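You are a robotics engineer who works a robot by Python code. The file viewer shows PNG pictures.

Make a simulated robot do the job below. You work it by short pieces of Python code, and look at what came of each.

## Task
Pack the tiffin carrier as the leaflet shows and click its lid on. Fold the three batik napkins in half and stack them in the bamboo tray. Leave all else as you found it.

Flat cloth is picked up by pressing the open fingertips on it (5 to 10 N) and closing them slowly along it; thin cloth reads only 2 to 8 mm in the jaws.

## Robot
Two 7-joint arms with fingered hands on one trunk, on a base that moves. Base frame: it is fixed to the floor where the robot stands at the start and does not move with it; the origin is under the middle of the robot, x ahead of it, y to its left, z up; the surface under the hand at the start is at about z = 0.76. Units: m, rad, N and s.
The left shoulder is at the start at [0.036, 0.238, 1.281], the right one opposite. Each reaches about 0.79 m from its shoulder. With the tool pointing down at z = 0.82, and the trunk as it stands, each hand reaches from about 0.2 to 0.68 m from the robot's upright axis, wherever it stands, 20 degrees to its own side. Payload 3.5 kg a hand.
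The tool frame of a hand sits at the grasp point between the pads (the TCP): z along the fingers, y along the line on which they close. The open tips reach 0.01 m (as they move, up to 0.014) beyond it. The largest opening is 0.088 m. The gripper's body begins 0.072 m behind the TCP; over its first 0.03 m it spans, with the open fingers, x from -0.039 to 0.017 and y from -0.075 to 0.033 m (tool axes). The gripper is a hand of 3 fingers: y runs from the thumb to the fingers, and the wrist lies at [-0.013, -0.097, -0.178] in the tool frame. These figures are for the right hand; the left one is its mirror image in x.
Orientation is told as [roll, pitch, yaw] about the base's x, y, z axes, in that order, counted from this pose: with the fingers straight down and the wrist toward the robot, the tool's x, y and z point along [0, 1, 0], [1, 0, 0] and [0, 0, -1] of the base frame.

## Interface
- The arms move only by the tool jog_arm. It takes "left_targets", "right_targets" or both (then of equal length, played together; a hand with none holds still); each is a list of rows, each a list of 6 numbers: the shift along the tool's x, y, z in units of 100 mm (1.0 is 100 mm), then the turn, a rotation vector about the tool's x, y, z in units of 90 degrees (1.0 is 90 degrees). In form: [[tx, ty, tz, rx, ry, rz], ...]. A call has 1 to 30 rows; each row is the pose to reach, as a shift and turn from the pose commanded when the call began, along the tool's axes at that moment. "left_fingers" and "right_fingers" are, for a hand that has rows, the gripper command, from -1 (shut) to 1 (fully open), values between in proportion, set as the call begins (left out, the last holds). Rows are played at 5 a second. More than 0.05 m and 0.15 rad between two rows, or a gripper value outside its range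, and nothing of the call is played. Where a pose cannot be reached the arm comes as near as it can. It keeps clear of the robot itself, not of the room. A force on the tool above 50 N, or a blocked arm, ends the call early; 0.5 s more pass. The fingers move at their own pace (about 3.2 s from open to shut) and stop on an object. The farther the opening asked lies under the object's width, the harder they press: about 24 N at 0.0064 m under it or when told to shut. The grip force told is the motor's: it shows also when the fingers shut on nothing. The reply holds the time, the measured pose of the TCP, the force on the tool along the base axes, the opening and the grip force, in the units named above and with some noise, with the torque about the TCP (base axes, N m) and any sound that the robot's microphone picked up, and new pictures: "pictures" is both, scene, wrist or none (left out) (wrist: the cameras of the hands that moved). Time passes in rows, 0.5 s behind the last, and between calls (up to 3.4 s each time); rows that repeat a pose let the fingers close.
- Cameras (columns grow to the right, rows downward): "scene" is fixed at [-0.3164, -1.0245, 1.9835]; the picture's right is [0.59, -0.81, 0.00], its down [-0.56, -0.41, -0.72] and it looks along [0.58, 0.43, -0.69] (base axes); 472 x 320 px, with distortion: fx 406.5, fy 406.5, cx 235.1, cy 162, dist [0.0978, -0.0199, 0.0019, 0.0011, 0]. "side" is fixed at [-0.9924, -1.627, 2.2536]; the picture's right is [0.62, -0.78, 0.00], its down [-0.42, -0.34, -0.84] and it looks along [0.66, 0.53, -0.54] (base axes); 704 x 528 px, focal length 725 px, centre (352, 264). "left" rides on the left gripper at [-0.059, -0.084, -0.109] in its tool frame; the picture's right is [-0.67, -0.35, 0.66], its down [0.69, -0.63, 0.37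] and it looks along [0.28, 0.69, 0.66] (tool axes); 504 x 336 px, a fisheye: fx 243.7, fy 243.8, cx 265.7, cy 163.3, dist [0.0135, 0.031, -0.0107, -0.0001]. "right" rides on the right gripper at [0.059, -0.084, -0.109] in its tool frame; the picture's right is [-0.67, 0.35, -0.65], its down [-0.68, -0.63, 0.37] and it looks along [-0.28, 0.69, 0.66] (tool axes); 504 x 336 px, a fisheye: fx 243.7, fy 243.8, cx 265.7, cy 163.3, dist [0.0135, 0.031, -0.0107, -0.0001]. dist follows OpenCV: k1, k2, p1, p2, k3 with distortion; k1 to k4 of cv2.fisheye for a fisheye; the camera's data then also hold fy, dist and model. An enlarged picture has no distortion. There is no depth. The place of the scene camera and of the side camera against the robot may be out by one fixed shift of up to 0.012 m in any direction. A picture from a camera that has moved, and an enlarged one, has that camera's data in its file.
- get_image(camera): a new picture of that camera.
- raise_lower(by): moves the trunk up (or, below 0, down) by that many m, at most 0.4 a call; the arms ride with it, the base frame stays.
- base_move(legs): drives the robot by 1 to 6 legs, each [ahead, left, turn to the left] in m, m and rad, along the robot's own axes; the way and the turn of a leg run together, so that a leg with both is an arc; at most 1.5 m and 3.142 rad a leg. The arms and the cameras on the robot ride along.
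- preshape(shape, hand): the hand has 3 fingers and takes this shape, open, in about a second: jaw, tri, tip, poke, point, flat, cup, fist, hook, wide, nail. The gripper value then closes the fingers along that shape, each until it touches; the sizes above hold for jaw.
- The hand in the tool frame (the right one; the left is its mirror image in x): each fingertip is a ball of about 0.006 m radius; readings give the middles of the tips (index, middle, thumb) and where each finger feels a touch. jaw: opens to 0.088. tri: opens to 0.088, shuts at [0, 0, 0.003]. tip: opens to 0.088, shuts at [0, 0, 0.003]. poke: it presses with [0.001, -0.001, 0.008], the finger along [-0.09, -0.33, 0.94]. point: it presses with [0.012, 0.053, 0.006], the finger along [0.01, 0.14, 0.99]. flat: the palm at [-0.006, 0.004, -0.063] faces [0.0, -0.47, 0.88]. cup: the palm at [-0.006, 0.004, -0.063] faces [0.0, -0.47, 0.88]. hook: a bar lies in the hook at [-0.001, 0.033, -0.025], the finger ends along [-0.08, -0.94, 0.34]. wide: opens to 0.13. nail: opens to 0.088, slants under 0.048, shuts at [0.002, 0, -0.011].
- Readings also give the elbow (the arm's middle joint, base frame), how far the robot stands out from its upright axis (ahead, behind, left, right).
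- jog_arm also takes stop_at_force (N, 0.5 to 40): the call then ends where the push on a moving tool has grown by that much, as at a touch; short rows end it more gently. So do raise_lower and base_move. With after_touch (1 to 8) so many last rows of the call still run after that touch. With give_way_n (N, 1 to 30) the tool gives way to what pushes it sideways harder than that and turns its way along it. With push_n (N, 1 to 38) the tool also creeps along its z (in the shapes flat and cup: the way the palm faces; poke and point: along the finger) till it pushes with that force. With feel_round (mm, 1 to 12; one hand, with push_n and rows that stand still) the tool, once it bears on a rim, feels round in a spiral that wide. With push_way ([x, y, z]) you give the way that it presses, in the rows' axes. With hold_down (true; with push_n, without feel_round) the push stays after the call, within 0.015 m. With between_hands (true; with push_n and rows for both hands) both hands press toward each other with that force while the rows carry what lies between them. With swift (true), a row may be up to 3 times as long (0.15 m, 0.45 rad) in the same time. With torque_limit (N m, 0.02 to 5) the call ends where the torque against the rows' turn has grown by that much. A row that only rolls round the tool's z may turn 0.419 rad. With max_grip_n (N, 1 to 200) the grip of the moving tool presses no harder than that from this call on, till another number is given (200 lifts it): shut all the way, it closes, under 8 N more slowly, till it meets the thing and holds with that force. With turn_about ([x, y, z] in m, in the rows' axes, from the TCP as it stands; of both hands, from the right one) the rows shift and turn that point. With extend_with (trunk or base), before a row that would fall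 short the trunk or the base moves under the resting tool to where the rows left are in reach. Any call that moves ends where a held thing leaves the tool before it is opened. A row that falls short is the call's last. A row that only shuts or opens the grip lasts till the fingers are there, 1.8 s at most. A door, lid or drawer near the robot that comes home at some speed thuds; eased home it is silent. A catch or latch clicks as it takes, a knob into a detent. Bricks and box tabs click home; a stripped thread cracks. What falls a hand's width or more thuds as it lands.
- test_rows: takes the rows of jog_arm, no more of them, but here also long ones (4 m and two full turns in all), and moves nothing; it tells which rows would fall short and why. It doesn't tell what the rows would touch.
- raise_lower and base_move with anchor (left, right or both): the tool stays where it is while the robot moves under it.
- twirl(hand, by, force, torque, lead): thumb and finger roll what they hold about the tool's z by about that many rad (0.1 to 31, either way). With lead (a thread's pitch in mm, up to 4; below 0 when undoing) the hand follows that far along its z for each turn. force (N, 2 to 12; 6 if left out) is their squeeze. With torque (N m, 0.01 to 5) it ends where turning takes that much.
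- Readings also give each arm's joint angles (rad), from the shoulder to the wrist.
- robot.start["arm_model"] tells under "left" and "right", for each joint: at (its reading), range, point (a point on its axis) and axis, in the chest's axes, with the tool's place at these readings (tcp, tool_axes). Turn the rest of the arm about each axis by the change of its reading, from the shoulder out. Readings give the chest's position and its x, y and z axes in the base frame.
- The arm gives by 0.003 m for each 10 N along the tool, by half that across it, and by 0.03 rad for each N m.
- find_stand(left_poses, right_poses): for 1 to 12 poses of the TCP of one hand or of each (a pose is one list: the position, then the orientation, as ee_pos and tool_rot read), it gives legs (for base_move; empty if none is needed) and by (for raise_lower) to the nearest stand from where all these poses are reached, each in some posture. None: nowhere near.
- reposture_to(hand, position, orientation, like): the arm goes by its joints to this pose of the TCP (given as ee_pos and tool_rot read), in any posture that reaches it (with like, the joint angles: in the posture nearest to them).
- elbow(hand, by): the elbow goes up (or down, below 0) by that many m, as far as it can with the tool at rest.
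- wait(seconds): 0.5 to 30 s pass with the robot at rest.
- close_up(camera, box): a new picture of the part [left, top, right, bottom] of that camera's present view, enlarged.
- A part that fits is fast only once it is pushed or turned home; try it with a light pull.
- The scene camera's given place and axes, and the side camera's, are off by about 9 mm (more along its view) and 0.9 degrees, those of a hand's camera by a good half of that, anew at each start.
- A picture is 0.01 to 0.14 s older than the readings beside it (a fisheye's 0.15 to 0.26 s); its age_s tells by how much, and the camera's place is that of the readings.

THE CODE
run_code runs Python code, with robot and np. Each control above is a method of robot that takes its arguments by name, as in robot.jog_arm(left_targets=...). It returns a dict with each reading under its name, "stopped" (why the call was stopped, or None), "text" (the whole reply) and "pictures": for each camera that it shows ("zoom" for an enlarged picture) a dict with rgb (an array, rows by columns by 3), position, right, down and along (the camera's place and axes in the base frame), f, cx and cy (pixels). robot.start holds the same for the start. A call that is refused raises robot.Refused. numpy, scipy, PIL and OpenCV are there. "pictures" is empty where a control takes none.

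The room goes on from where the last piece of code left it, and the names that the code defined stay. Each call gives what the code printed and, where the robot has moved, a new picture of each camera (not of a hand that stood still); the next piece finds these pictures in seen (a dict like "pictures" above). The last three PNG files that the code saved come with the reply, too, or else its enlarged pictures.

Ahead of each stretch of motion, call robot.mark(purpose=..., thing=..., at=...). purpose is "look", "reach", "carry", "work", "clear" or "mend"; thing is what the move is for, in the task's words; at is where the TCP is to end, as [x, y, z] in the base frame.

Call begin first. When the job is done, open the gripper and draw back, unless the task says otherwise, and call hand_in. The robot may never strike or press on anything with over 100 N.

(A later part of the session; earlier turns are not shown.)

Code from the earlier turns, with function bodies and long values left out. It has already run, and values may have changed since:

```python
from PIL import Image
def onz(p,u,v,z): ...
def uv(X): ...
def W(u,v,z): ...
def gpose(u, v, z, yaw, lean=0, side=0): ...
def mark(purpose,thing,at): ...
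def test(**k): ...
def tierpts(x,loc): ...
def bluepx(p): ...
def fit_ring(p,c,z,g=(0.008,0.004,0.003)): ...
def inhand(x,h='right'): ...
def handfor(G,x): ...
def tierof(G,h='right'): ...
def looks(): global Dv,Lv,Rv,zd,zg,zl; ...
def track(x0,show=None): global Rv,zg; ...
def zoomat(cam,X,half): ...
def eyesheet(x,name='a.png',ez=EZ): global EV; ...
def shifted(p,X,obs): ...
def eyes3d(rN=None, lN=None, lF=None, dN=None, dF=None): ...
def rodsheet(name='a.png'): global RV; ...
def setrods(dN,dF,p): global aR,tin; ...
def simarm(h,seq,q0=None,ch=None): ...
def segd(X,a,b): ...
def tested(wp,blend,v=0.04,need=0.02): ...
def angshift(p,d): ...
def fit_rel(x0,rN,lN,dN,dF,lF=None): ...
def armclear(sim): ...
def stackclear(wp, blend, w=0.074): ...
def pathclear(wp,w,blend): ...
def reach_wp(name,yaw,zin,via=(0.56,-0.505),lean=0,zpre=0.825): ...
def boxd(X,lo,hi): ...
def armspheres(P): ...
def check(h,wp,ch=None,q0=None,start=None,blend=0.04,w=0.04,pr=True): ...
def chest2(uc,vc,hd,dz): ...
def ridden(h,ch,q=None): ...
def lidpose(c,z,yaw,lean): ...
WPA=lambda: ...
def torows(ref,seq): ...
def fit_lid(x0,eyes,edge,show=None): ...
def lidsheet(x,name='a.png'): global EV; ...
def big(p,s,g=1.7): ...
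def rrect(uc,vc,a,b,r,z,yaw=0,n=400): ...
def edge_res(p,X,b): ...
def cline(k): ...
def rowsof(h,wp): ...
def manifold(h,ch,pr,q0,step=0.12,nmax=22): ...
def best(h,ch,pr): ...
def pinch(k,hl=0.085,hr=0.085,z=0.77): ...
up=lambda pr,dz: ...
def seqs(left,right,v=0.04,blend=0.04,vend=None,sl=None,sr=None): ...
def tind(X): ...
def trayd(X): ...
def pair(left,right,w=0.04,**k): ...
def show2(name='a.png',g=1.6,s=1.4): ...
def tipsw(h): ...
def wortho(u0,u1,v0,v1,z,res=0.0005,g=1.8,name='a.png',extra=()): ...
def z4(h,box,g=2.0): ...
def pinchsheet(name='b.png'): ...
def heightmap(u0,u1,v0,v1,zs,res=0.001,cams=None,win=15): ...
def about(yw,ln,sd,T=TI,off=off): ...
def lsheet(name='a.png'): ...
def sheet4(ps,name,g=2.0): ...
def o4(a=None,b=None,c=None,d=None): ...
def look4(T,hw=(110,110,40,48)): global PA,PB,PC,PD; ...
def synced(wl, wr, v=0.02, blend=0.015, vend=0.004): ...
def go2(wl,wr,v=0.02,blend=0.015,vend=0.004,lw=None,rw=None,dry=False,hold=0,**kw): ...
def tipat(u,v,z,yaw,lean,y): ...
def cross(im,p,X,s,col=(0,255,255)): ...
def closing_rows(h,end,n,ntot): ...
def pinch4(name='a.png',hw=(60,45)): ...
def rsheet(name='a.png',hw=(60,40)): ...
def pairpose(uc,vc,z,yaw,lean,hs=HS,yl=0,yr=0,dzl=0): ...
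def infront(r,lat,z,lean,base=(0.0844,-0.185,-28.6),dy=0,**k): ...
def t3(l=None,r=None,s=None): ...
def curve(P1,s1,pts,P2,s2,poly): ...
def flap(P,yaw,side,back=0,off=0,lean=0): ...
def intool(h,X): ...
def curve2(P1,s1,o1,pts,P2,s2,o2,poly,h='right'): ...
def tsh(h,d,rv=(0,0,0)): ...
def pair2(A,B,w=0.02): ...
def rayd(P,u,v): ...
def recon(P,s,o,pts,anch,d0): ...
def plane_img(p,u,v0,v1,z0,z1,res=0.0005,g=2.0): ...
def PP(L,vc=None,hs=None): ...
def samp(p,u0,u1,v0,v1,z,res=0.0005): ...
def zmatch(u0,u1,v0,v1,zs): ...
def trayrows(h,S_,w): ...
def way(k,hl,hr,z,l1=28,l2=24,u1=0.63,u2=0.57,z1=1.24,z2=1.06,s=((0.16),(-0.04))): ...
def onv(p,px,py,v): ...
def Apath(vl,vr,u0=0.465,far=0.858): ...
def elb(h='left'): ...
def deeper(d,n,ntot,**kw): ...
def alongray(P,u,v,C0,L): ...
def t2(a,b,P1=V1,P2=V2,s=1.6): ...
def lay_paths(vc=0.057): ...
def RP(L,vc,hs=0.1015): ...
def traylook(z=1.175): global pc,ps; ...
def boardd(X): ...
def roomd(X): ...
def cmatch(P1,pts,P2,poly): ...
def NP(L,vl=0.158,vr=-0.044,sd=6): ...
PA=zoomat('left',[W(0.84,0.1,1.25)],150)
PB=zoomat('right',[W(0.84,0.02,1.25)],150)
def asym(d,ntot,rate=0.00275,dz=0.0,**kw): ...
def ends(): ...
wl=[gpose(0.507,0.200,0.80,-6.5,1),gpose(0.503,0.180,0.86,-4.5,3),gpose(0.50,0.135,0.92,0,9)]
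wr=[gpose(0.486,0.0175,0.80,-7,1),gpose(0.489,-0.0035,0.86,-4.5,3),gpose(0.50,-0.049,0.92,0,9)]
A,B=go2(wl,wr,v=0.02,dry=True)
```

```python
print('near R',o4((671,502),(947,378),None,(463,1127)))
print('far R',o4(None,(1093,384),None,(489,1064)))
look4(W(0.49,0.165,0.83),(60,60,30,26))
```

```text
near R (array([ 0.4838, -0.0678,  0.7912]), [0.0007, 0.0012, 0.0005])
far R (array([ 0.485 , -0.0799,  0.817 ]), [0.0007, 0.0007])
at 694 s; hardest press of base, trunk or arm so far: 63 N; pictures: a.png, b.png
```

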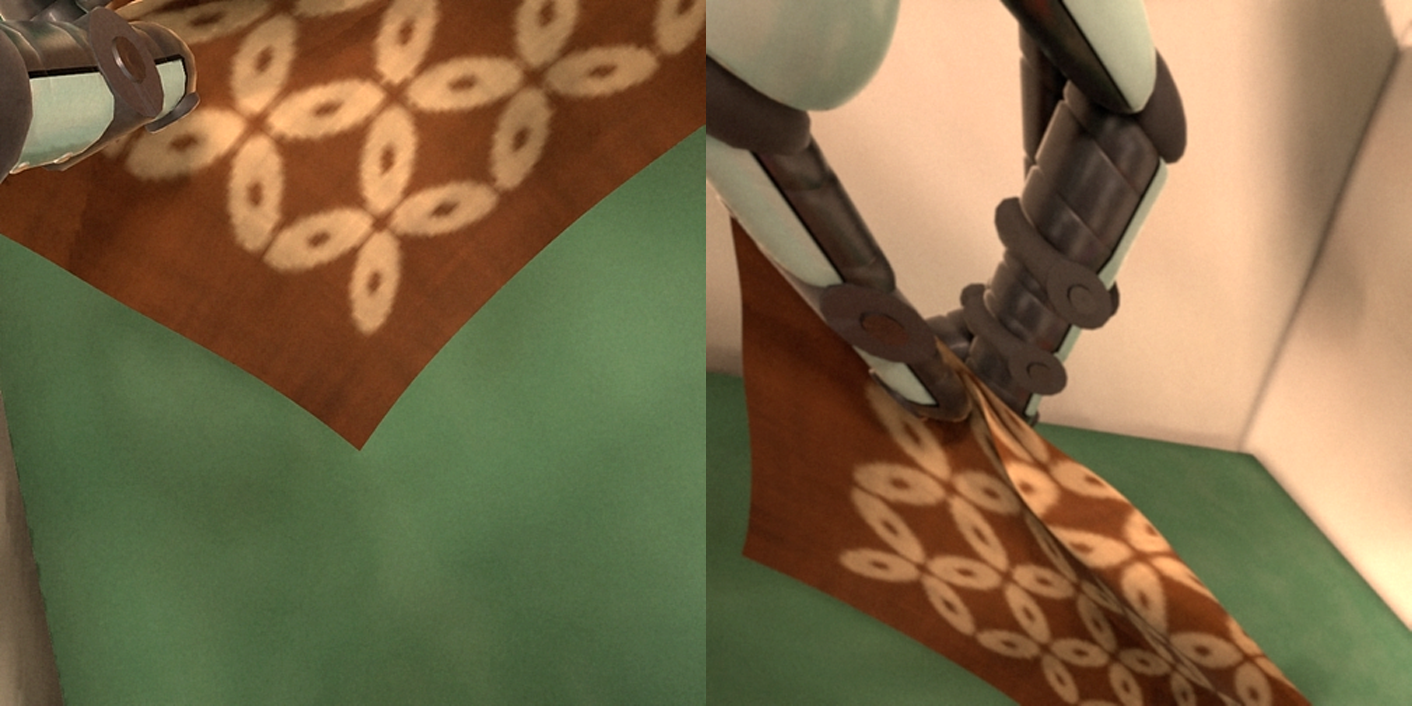

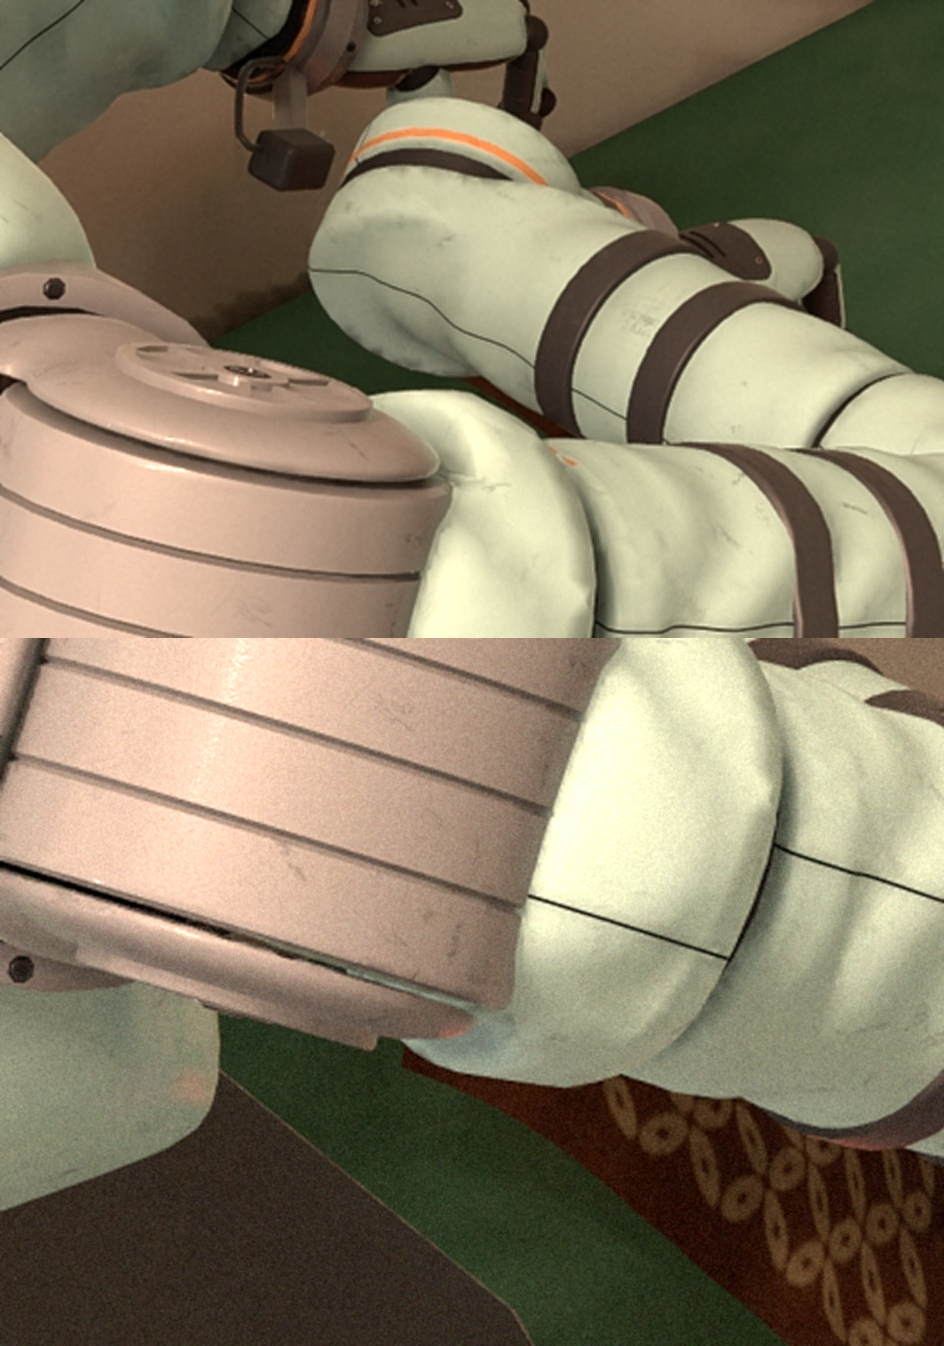

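```python
print('near L',o4((360,450),(743,555),None,(403,1066)))
a=zoomat('left',[W(0.49,0.04,0.90)],110); b=zoomat('right',[W(0.49,0.04,0.90)],110)
Image.fromarray(np.hstack([big(a,1.4,2.4),big(b,1.4,2.4)])).save('a.png')
a=zoomat('left',[W(0.49,-0.05,0.915)],36); b=zoomat('right',[W(0.49,0.135,0.915)],36)
c=zoomat('left',[W(0.49,0.135,0.915)],50); d=zoomat('right',[W(0.49,-0.05,0.915)],50)
Image.fromarray(np.vstack([np.hstack([big(a,1.2,2.6),big(b,1.2,2.6)]),np.hstack([big(c,1.2,2.8),big(d,1.2,2.8)])])).save('b.png')
```

```text
near L (array([0.4721, 0.1786, 0.8101]), [0.0008, 0.0013, 0.0005])
at 694 s; hardest press of base, trunk or arm so far: 63 N; pictures: a.png, b.png
```

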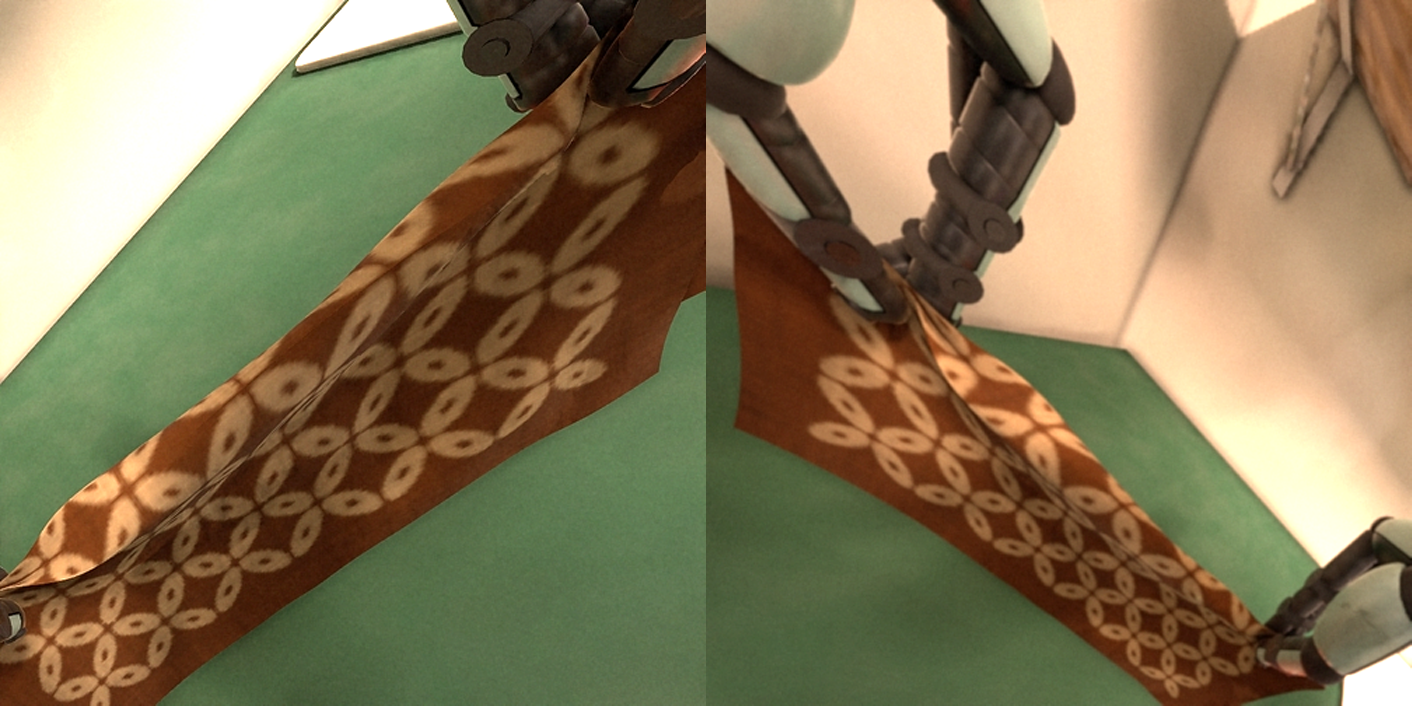

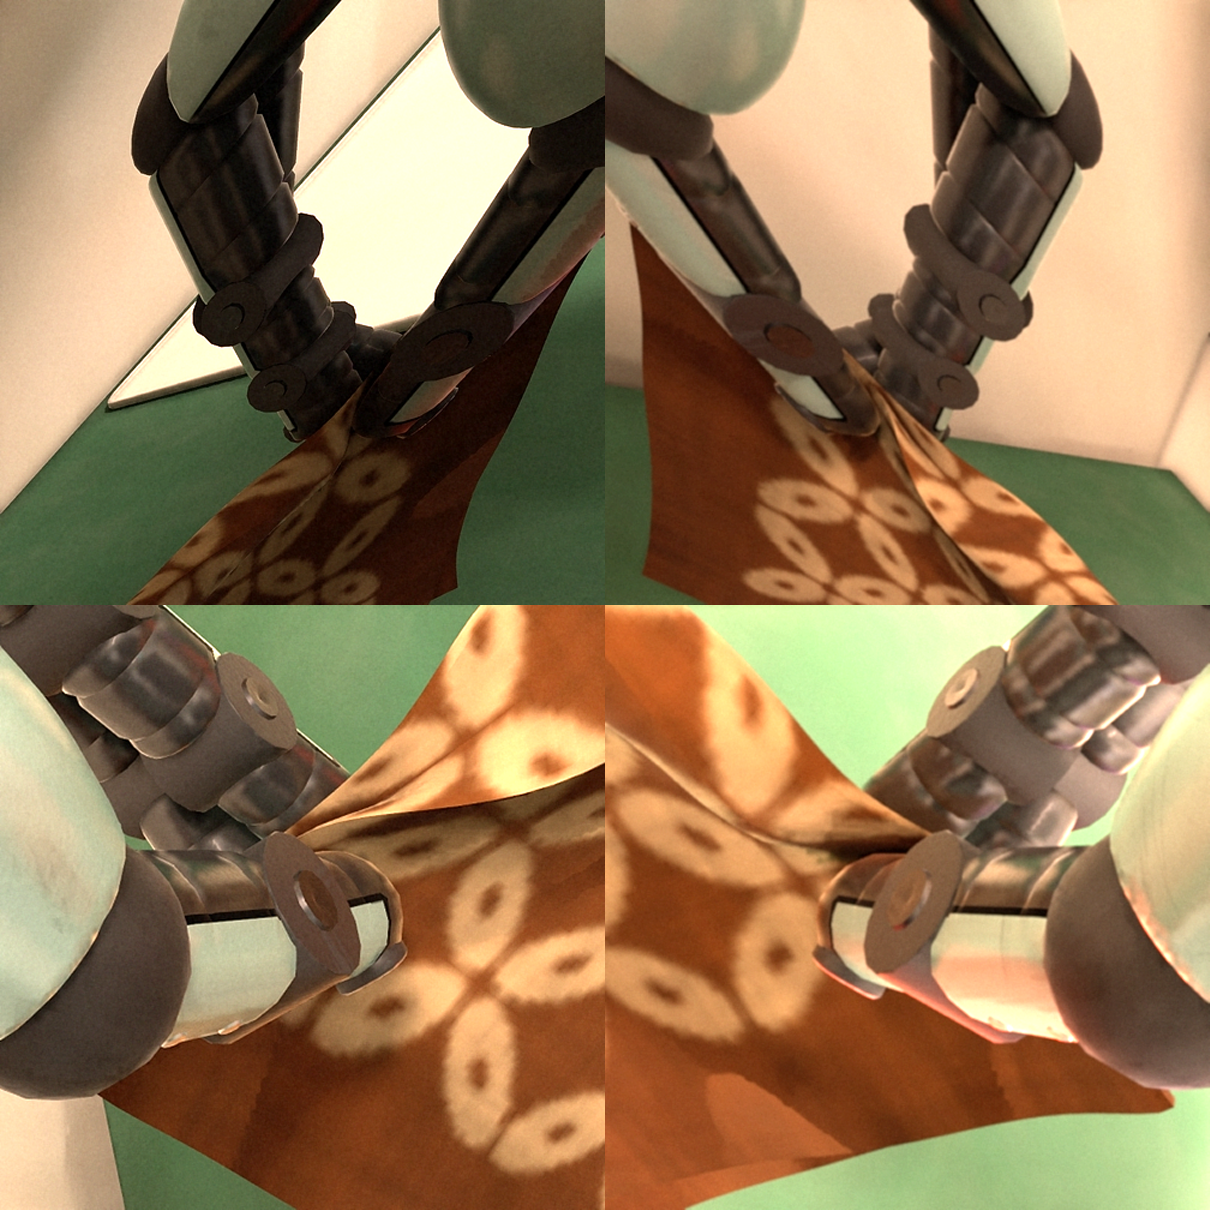

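```python
def BP(L,span=0.184):
    return [gpose(u,vl,z,0,ln) for u,vl,z,ln,sd in L],[gpose(u,vl-span,z,0,ln,sd) for u,vl,z,ln,sd in L]
for vm in (0.134,0.11,0.09):
    L1=[(0.545,vm,1.06,22,0),(0.59,vm,1.22,32,0),(0.63,0.125,1.335,38,3),(0.72,0.143,1.35,42,6),(0.83,0.143,1.335,45,8)]
    wl,wr=BP(L1); print(vm)
    check('left',wl,w=0.004); check('right',wr,w=0.004)
test(left=wl,right=wr)
traylook(1.18)
```

```text
0.134
left arm {'lwall': 0.077, 'handle': 0.015, 'frame': 0.066} hand {} err 0.0001 margin 0.07(j4) |q6|min 1.22 q [ 1.12  0.44  0.07  1.37  0.55 -1.22  0.51] elbow [0.44 0.19 1.19]
right arm {} hand {} err 0.0 margin 0.39(j6) |q6|min 1.05 q [ 1.74  0.22 -1.08  0.82  0.58 -1.05  1.57] elbow [ 0.45 -0.29  1.33]
0.11
left arm {'handle': 0.016, 'frame': 0.08} hand {} err 0.0001 margin 0.07(j4) |q6|min 1.23 q [ 1.12  0.4   0.12  1.37  0.53 -1.23  0.46] elbow [0.44 0.18 1.19]
right arm {} hand {} err 0.0 margin 0.38(j6) |q6|min 1.04 q [ 1.74  0.22 -1.08  0.82  0.59 -1.04  1.58] elbow [ 0.45 -0.29  1.33]
0.09
left arm {'handle': 0.017} hand {} err 0.0001 margin 0.07(j4) |q6|min 1.24 q [ 1.13  0.37  0.16  1.37  0.51 -1.24  0.42] elbow [0.44 0.17 1.18]
right arm {} hand {} err 0.0 margin 0.39(j6) |q6|min 1.04 q [ 1.74  0.22 -1.09  0.82  0.59 -1.04  1.58] elbow [ 0.45 -0.29  1.33]
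20 rows; every row is in reach
left fingertips at the last pose, as now bent (base frame): [[0.836, -0.035, 1.332], [0.839, -0.024, 1.331], [0.829, -0.03, 1.323]]
right fingertips at the last pose, as now bent (base frame): [[0.799, -0.207, 1.33], [0.8, -0.219, 1.329], [0.793, -0.209, 1.32]]
at 694 s; hardest press of base, trunk or arm so far: 63 N; pictures: scene, side, b.png, c.png
```

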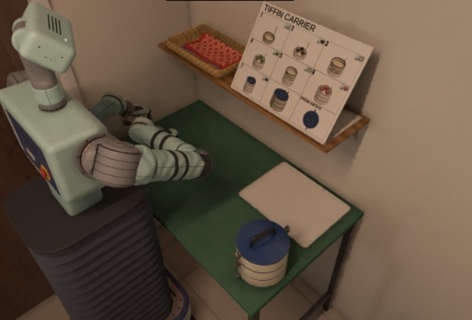

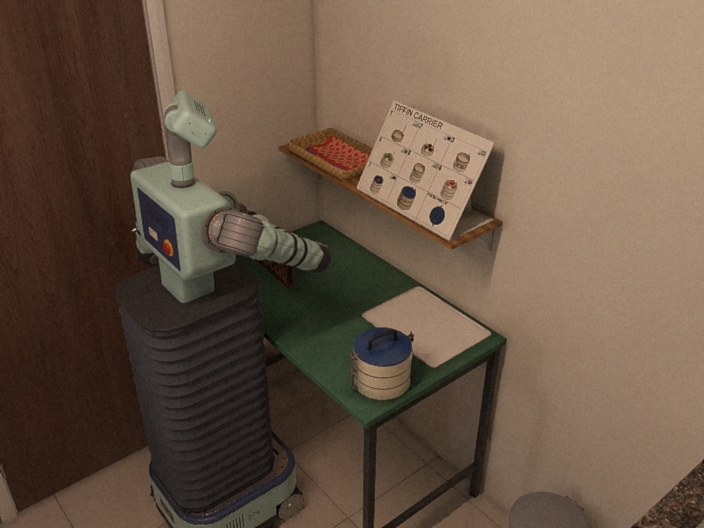

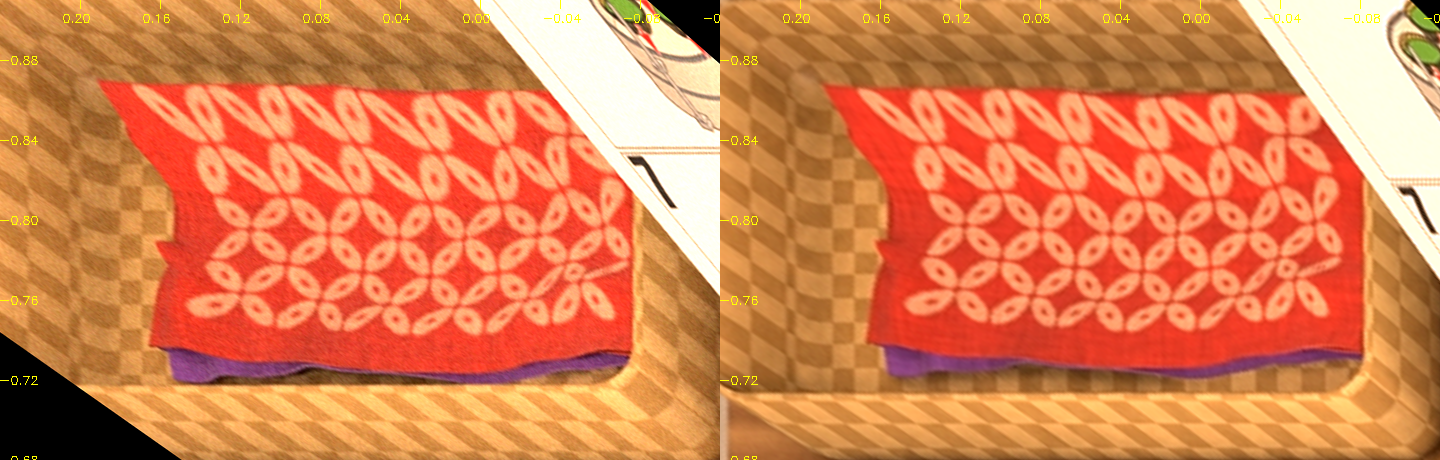

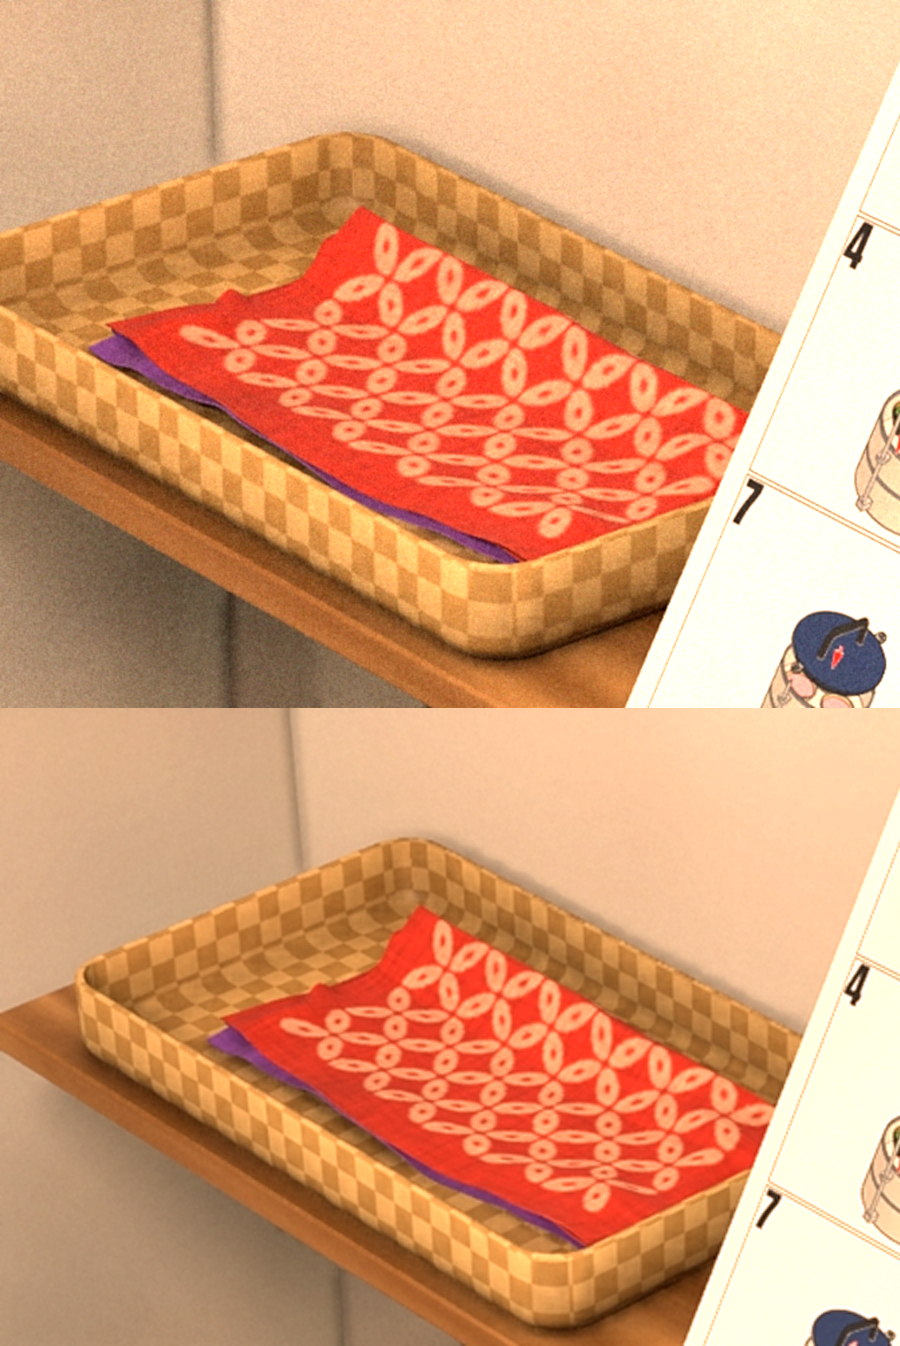

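```python
L1=[(0.56,0.10,1.06,20,0),(0.60,0.10,1.22,31,0),(0.63,0.115,1.34,38,3),(0.72,0.138,1.355,42,6),(0.835,0.143,1.345,45,8)]
wl,wr=BP(L1); check('left',wl,w=0.004); check('right',wr,w=0.004)
A,B=go2(wl,wr,v=0.028,blend=0.04,dry=True); pair2(A[::3],B[::3],0.004)
mark('carry','brown batik napkin',wl[-1][0])
r=go2(wl,wr,v=0.028,blend=0.04); elb(); print(tipsw('left'),tipsw('right'))
look4(W(0.84,0.05,1.25),(150,150,42,40))
```

```text
left arm {'handle': 0.016} hand {} err 0.0001 margin 0.12(j4) |q6|min 1.23 q [ 1.16  0.4   0.13  1.33  0.52 -1.23  0.45] elbow [0.44 0.18 1.2 ]
right arm {} hand {} err 0.0001 margin 0.46(j6) |q6|min 1.00 q [ 1.77  0.2  -1.08  0.75  0.61 -1.    1.53] elbow [ 0.45 -0.28  1.34]
28 rows; span 0.183 0.184
every row is in reach
hand gap [0.025 0.025 0.026 0.026 0.027 0.031 0.036 0.04  0.042 0.043]
t 700.6 stopped: None
  left [0.8329 0.1431 1.3463] yaw,lean,side [ 0.1 45.3  0.4] F [ 0.1  0.7 -0.4] T [-0.18 -0.2  -0.19] open 0.0006 grip 12.0 elbow [0.44 0.19 1.2 ] q [ 1.14  0.47  0.04  1.36  0.56 -1.23  0.54]
  right [ 0.8352 -0.04    1.3438] yaw,lean,side [ 0.5 45.   7.8] F [ 1.3  1.4 -0.8] T [-0.22  0.17 -0.29] open 0.0022 grip 12.2 elbow [ 0.45 -0.29  1.34] q [ 1.75  0.2  -1.05  0.78  0.58 -1.03  1.53]
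  > left joints allow a turn about the tool's z of: [1.396, -1.745]
  > right joints allow a turn about the tool's z of: [0.349, -0.524]
  > hardest press of base, trunk or arm so far: 63 N
  > stops so far: 1
left elbow [0.439 0.196 1.199] {'lwall': 0.075, 'frame': 0.069}
[[0.8291 0.1392 1.3417]
 [0.8313 0.1515 1.3413]
 [0.8221 0.1433 1.3323]] [[ 0.8306 -0.0363  1.3401]
 [ 0.8319 -0.0475  1.3376]
 [ 0.8238 -0.0396  1.3297]]
at 701 s; hardest press of base, trunk or arm so far: 63 N; pictures: scene, right, left, side, a.png, b.png
```

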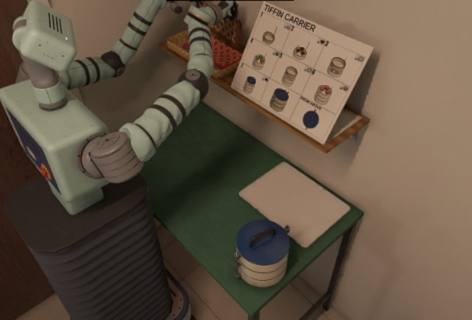

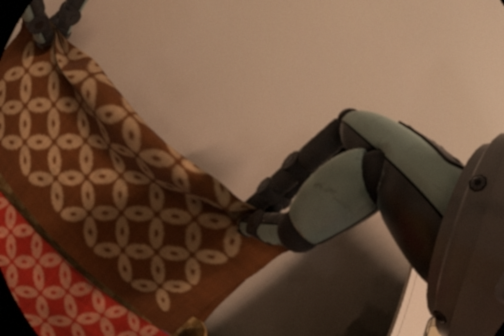

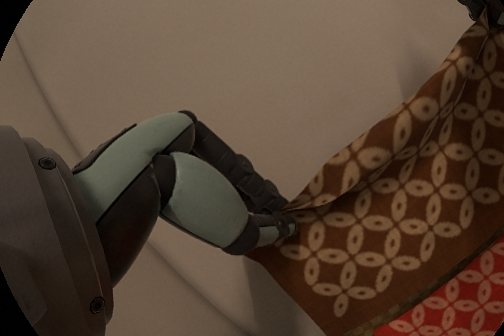

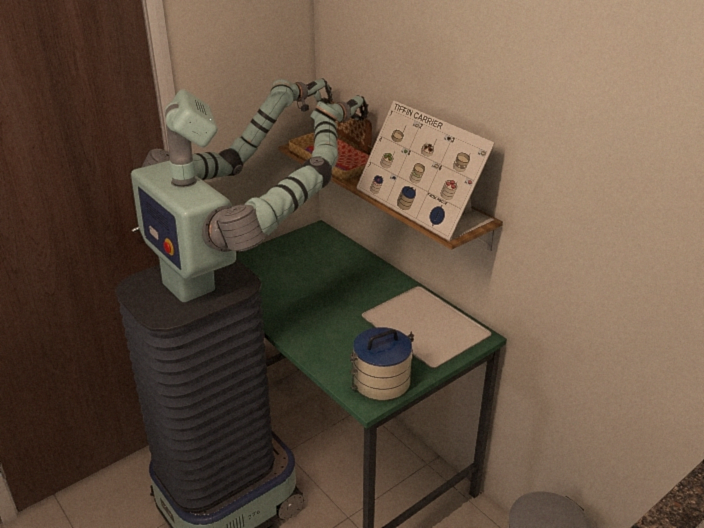

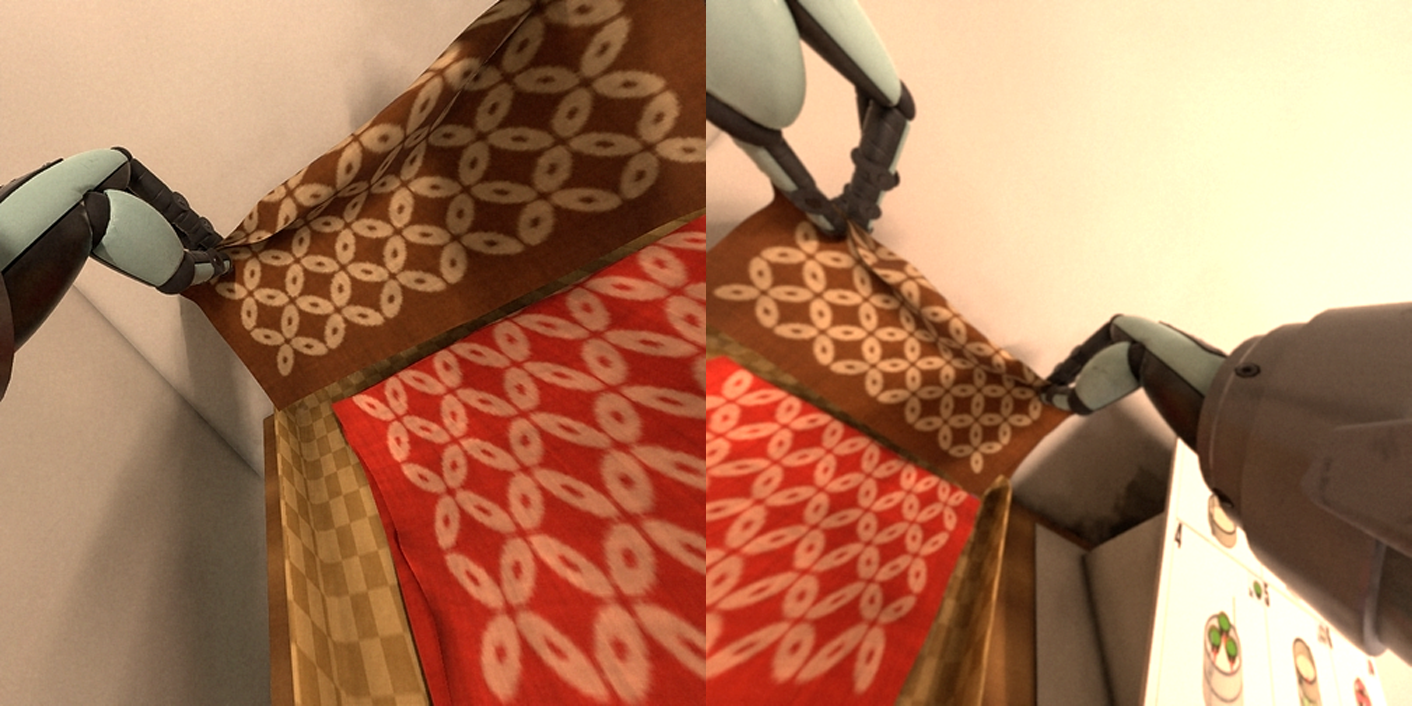

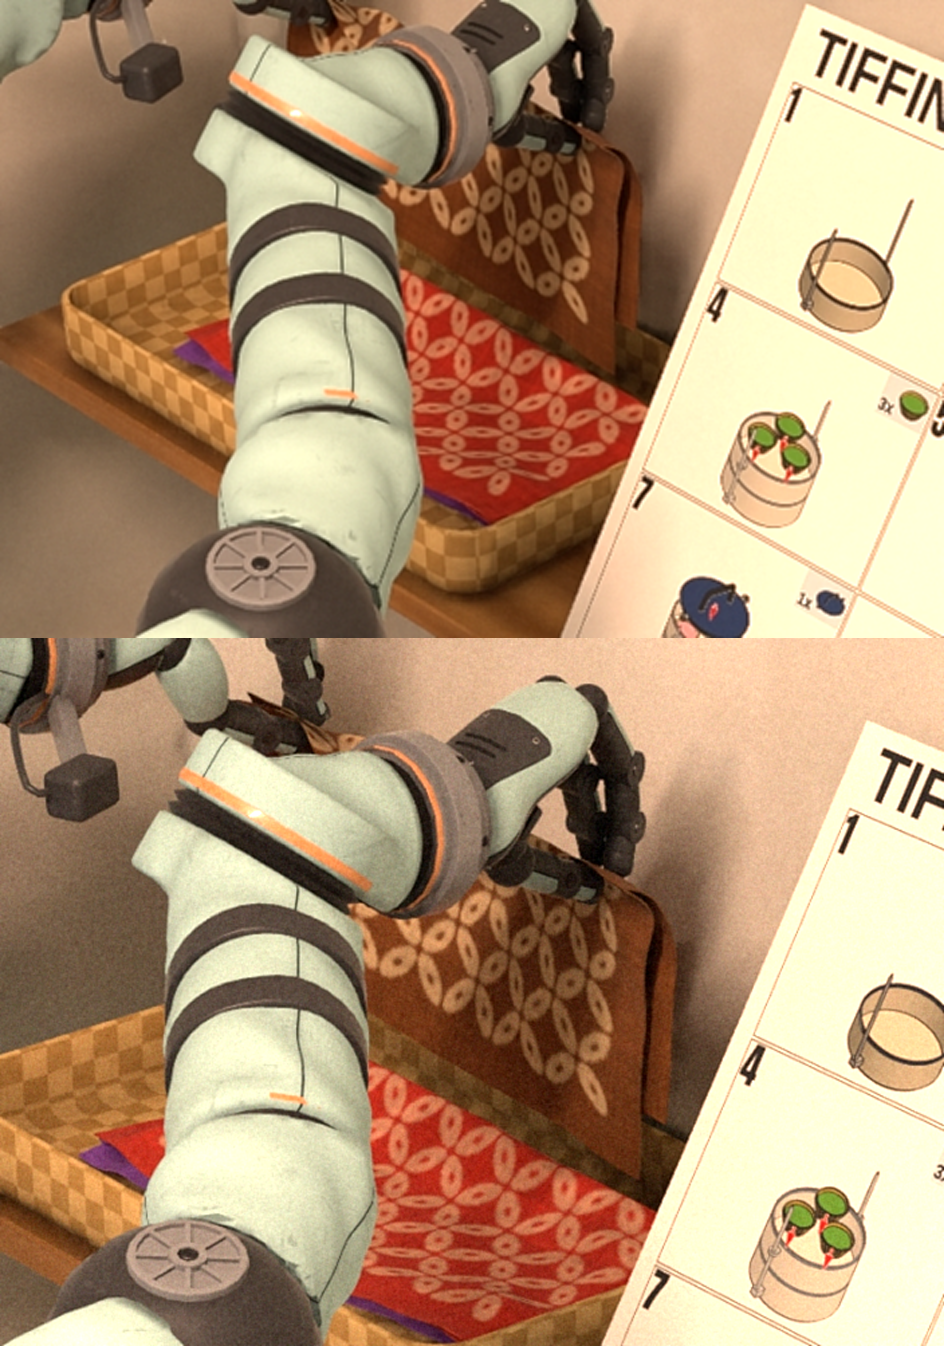

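```python
print('near R',o4(None,(979,497),(613,374),(640,1180)))
print('near R',o4(None,None,(613,374),(640,1180)))
print('far R',o4(None,None,(637,328),(667,1126)))
print('near L on v', [uv(onv(PA,275/1.4,412/1.4,v)).round(3) for v in (0.175,0.185,0.195)])
print('red far-left corner', [uv(onv(PA,333/1.4,403/1.4,v)).round(3) for v in (0.16,0.17,0.18)])
look4(W(0.85,-0.03,1.21),(70,60,24,22))
```

```text
near R (array([ 0.837 , -0.0563,  1.2107]), [0.0023, 0.0017, 0.0008])
near R (array([ 0.8387, -0.0534,  1.208 ]), [0.0006, 0.0006])
far R (array([ 0.8516, -0.0553,  1.228 ]), [0.0004, 0.0004])
near L on v [array([0.753, 0.339, 1.255]), array([0.763, 0.351, 1.243]), array([0.772, 0.364, 1.231])]
red far-left corner [array([0.781, 0.329, 1.217]), array([0.797, 0.343, 1.198]), array([0.813, 0.357, 1.179])]
at 701 s; hardest press of base, trunk or arm so far: 63 N; pictures: a.png, b.png
```

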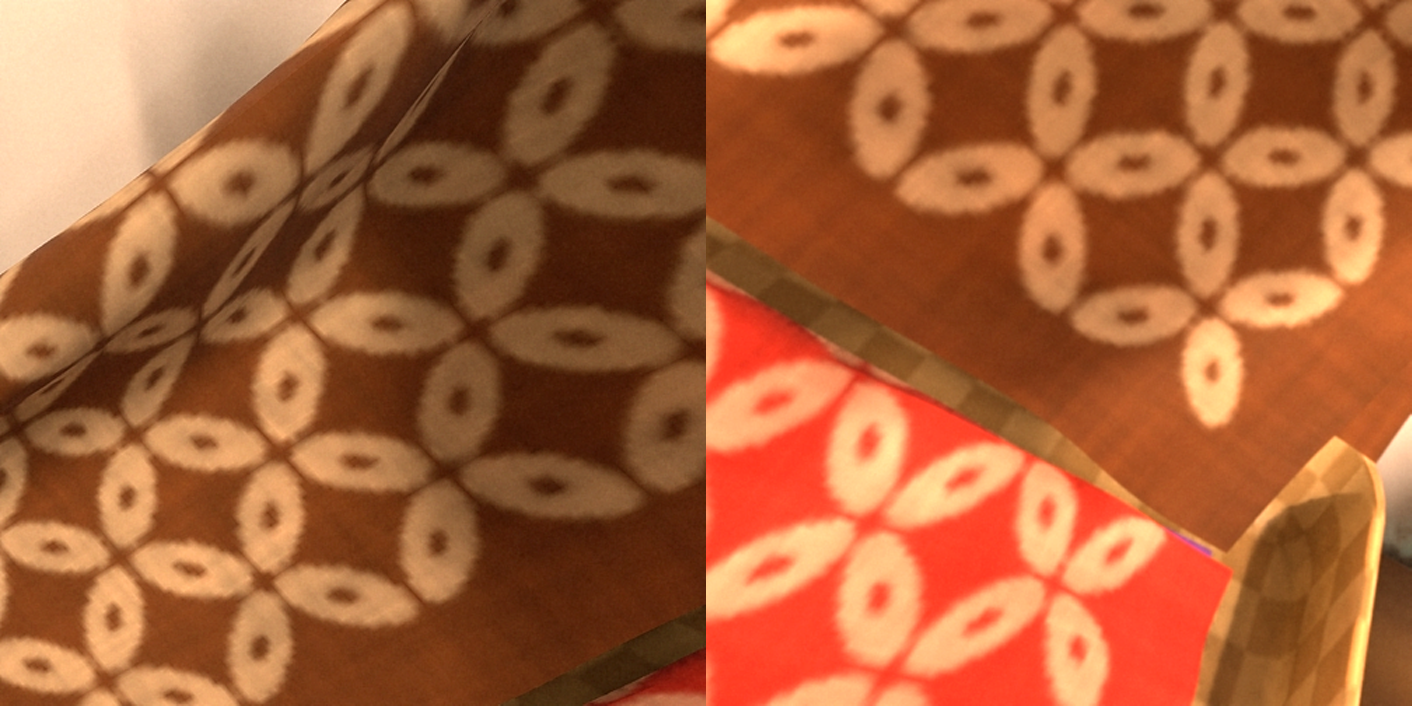

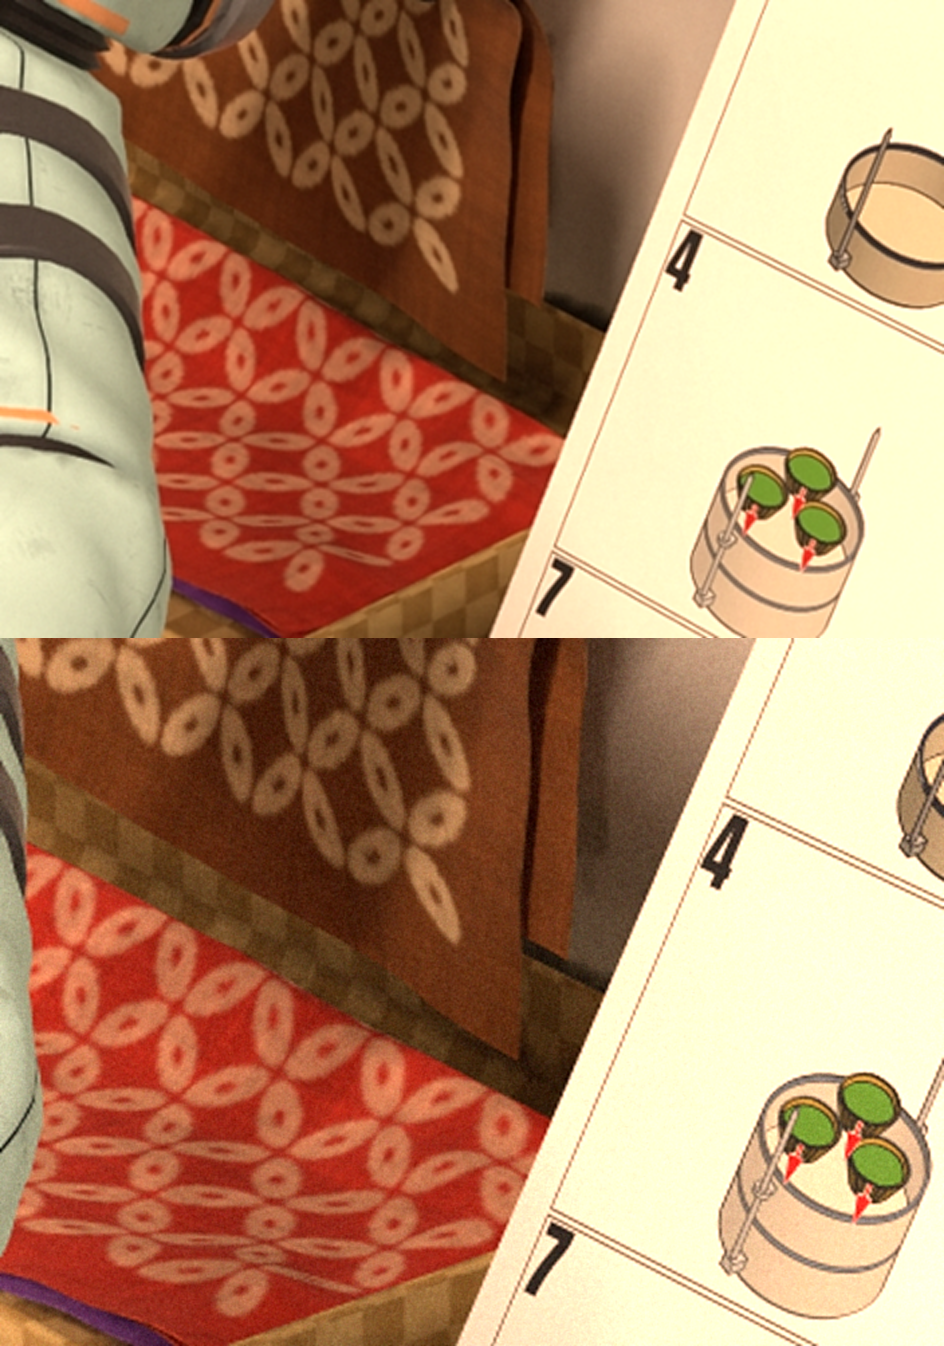

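```python
print('nearR',o4(None,(1229,553),(505,382),(519,1059)))
print('A',o4(None,(1050,581),(495,452),(523,1160)))
print('B',o4(None,(868,521),(407,416),(397,1122)))
print('C',o4(None,(1027,455),(467,387),(452,1068)))
print('D',o4(None,(865,378),(385,345),(366,1030)))
print('E',o4(None,(903,672),(412,478),(408,1187)))
print('red corner',[onz(PB,(1230-706)/1.4,569/1.4,z) for z in (1.185,)], uv(onz(PB,(1230-706)/1.4,569/1.4,1.185)))
```

```text
nearR (array([ 0.8365, -0.0573,  1.2112]), [0.0022, 0.0015, 0.0007])
A (array([ 0.8516, -0.0381,  1.1753]), [0.0008, 0.0023, 0.0016])
B (array([ 0.8475, -0.003 ,  1.1736]), [0.0013, 0.0011, 0.0002])
C (array([ 0.8537, -0.0189,  1.1895]), [0.0033, 0.0033, 0.0033])
D (array([0.8546, 0.0147, 1.1874]), [0.0028, 0.0016, 0.0013])
E (array([ 0.8326, -0.0236,  1.1693]), [0.0021, 0.0029, 0.0008])
red corner [array([ 0.8286, -0.2476,  1.185 ])] [ 0.862  -0.0699  1.185 ]
at 701 s; hardest press of base, trunk or arm so far: 63 N; pictures: none, as the robot has not moved
```

```python
PA=zoomat('left',[W(0.84,0.14,1.23)],70); PB=zoomat('right',[W(0.84,0.14,1.23)],70)
Image.fromarray(np.hstack([big(PA,1.4,2.2),big(PB,1.4,2.2)])).save('a.png')
```

```text
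at 701 s; hardest press of base, trunk or arm so far: 63 N; pictures: a.png
```

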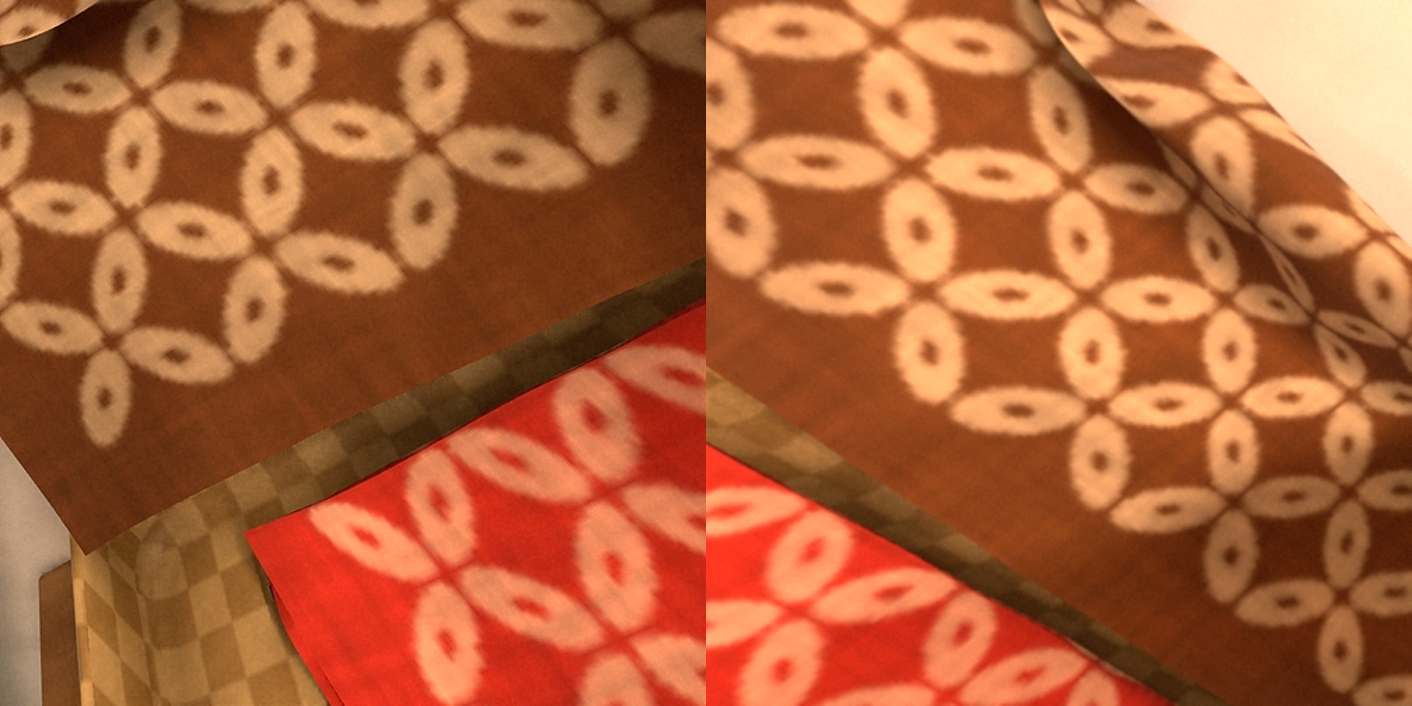

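```python
for a,b in (((112,340),(724,160)),((263,247),(921,290)),((428,142),(1097,407)),((610,30),(1232,503)),((232,375),(762,283)),((405,278),(950,407)),((592,172),(1111,512))):
    print(o4(a,b))
for v in (0.18,0.19,0.2): print(onv(PA,86/1.4,555/1.4,v), onv(PA,246/1.4,532/1.4,v-0.015))
for a,b in (((447,577),(797,613)),((604,491),(797,613)),((604,491),(950,690)),((627,362),(818,510)),((455,433),(818,510))): print('red',o4(a,b))
```

```text
(array([0.8269, 0.1488, 1.2714]), [0.0011, 0.0011])
(array([0.83  , 0.1147, 1.2684]), [0.0013, 0.0013])
(array([0.8377, 0.0806, 1.2623]), [0.0013, 0.0013])
(array([0.8414, 0.0462, 1.2581]), [0.0009, 0.0009])
(array([0.8317, 0.1377, 1.2502]), [0.002, 0.002])
(array([0.8342, 0.1007, 1.2467]), [0.0018, 0.0018])
(array([0.8389, 0.065 , 1.2415]), [0.0017, 0.0017])
[0.815 0.18  1.246] [0.839 0.165 1.21 ]
[0.828 0.19  1.234] [0.857 0.175 1.191]
[0.84  0.2   1.222] [0.874 0.185 1.172]
red (array([0.9632, 0.1852, 1.0319]), [0.0041, 0.0041])
red (array([0.8454, 0.1048, 1.1781]), [0.0009, 0.0009])
red (array([0.9594, 0.1198, 1.0393]), [0.0026, 0.0026])
red (array([0.8033, 0.0842, 1.2459]), [0.001, 0.001])
red (array([0.8514, 0.1191, 1.196 ]), [0.0008, 0.0008])
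at 701 s; hardest press of base, trunk or arm so far: 63 N; pictures: none, as the robot has not moved
```

```python
vl,vr=0.1375,-0.046
LL=[(0.853,1.314,45),(0.853,1.302,45),(0.852,1.290,45),(0.835,1.277,43),(0.813,1.254,38),(0.791,1.229,31),(0.772,1.206,23),(0.760,1.193,17)]
LR=[(0.846,1.313,45),(0.837,1.302,45),(0.833,1.289,44),(0.826,1.276,43),(0.811,1.253,38),(0.791,1.229,31),(0.772,1.206,23),(0.760,1.193,17)]
wl=[gpose(u,vl,z,0,l) for u,z,l in LL]; wr=[gpose(u,vr,z,0,l,5) for u,z,l in LR]
check('left',wl,w=0.004); check('right',wr,w=0.004)
print(trayrows('left',wl,0.004),trayrows('right',wr,0.004))
A,B=go2(wl,wr,v=0.012,blend=0.006,dry=True)
```

```text
left arm {'lwall': 0.075, 'frame': 0.064} hand {'bwall': 0.04, 'shelf': 0.019} err 0.0001 margin 0.77(j2) |q6|min 1.07 q [ 0.94  0.37  0.09  1.54  0.81 -1.82  0.72] elbow [0.41 0.18 1.13]
right arm {} hand {'bwall': 0.05, 'shelf': 0.019} err 0.0001 margin 0.58(j2) |q6|min 1.01 q [ 1.53  0.22 -0.96  1.05  0.97 -1.5   1.57] elbow [ 0.46 -0.31  1.28]
[0.112 0.1   0.09  0.088 0.082 0.06  0.038 0.026] [0.114 0.106 0.095 0.085 0.068 0.05  0.038 0.025]
21 rows; span 0.183 0.184
every row is in reach
at 701 s; hardest press of base, trunk or arm so far: 63 N; pictures: scene, side
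```

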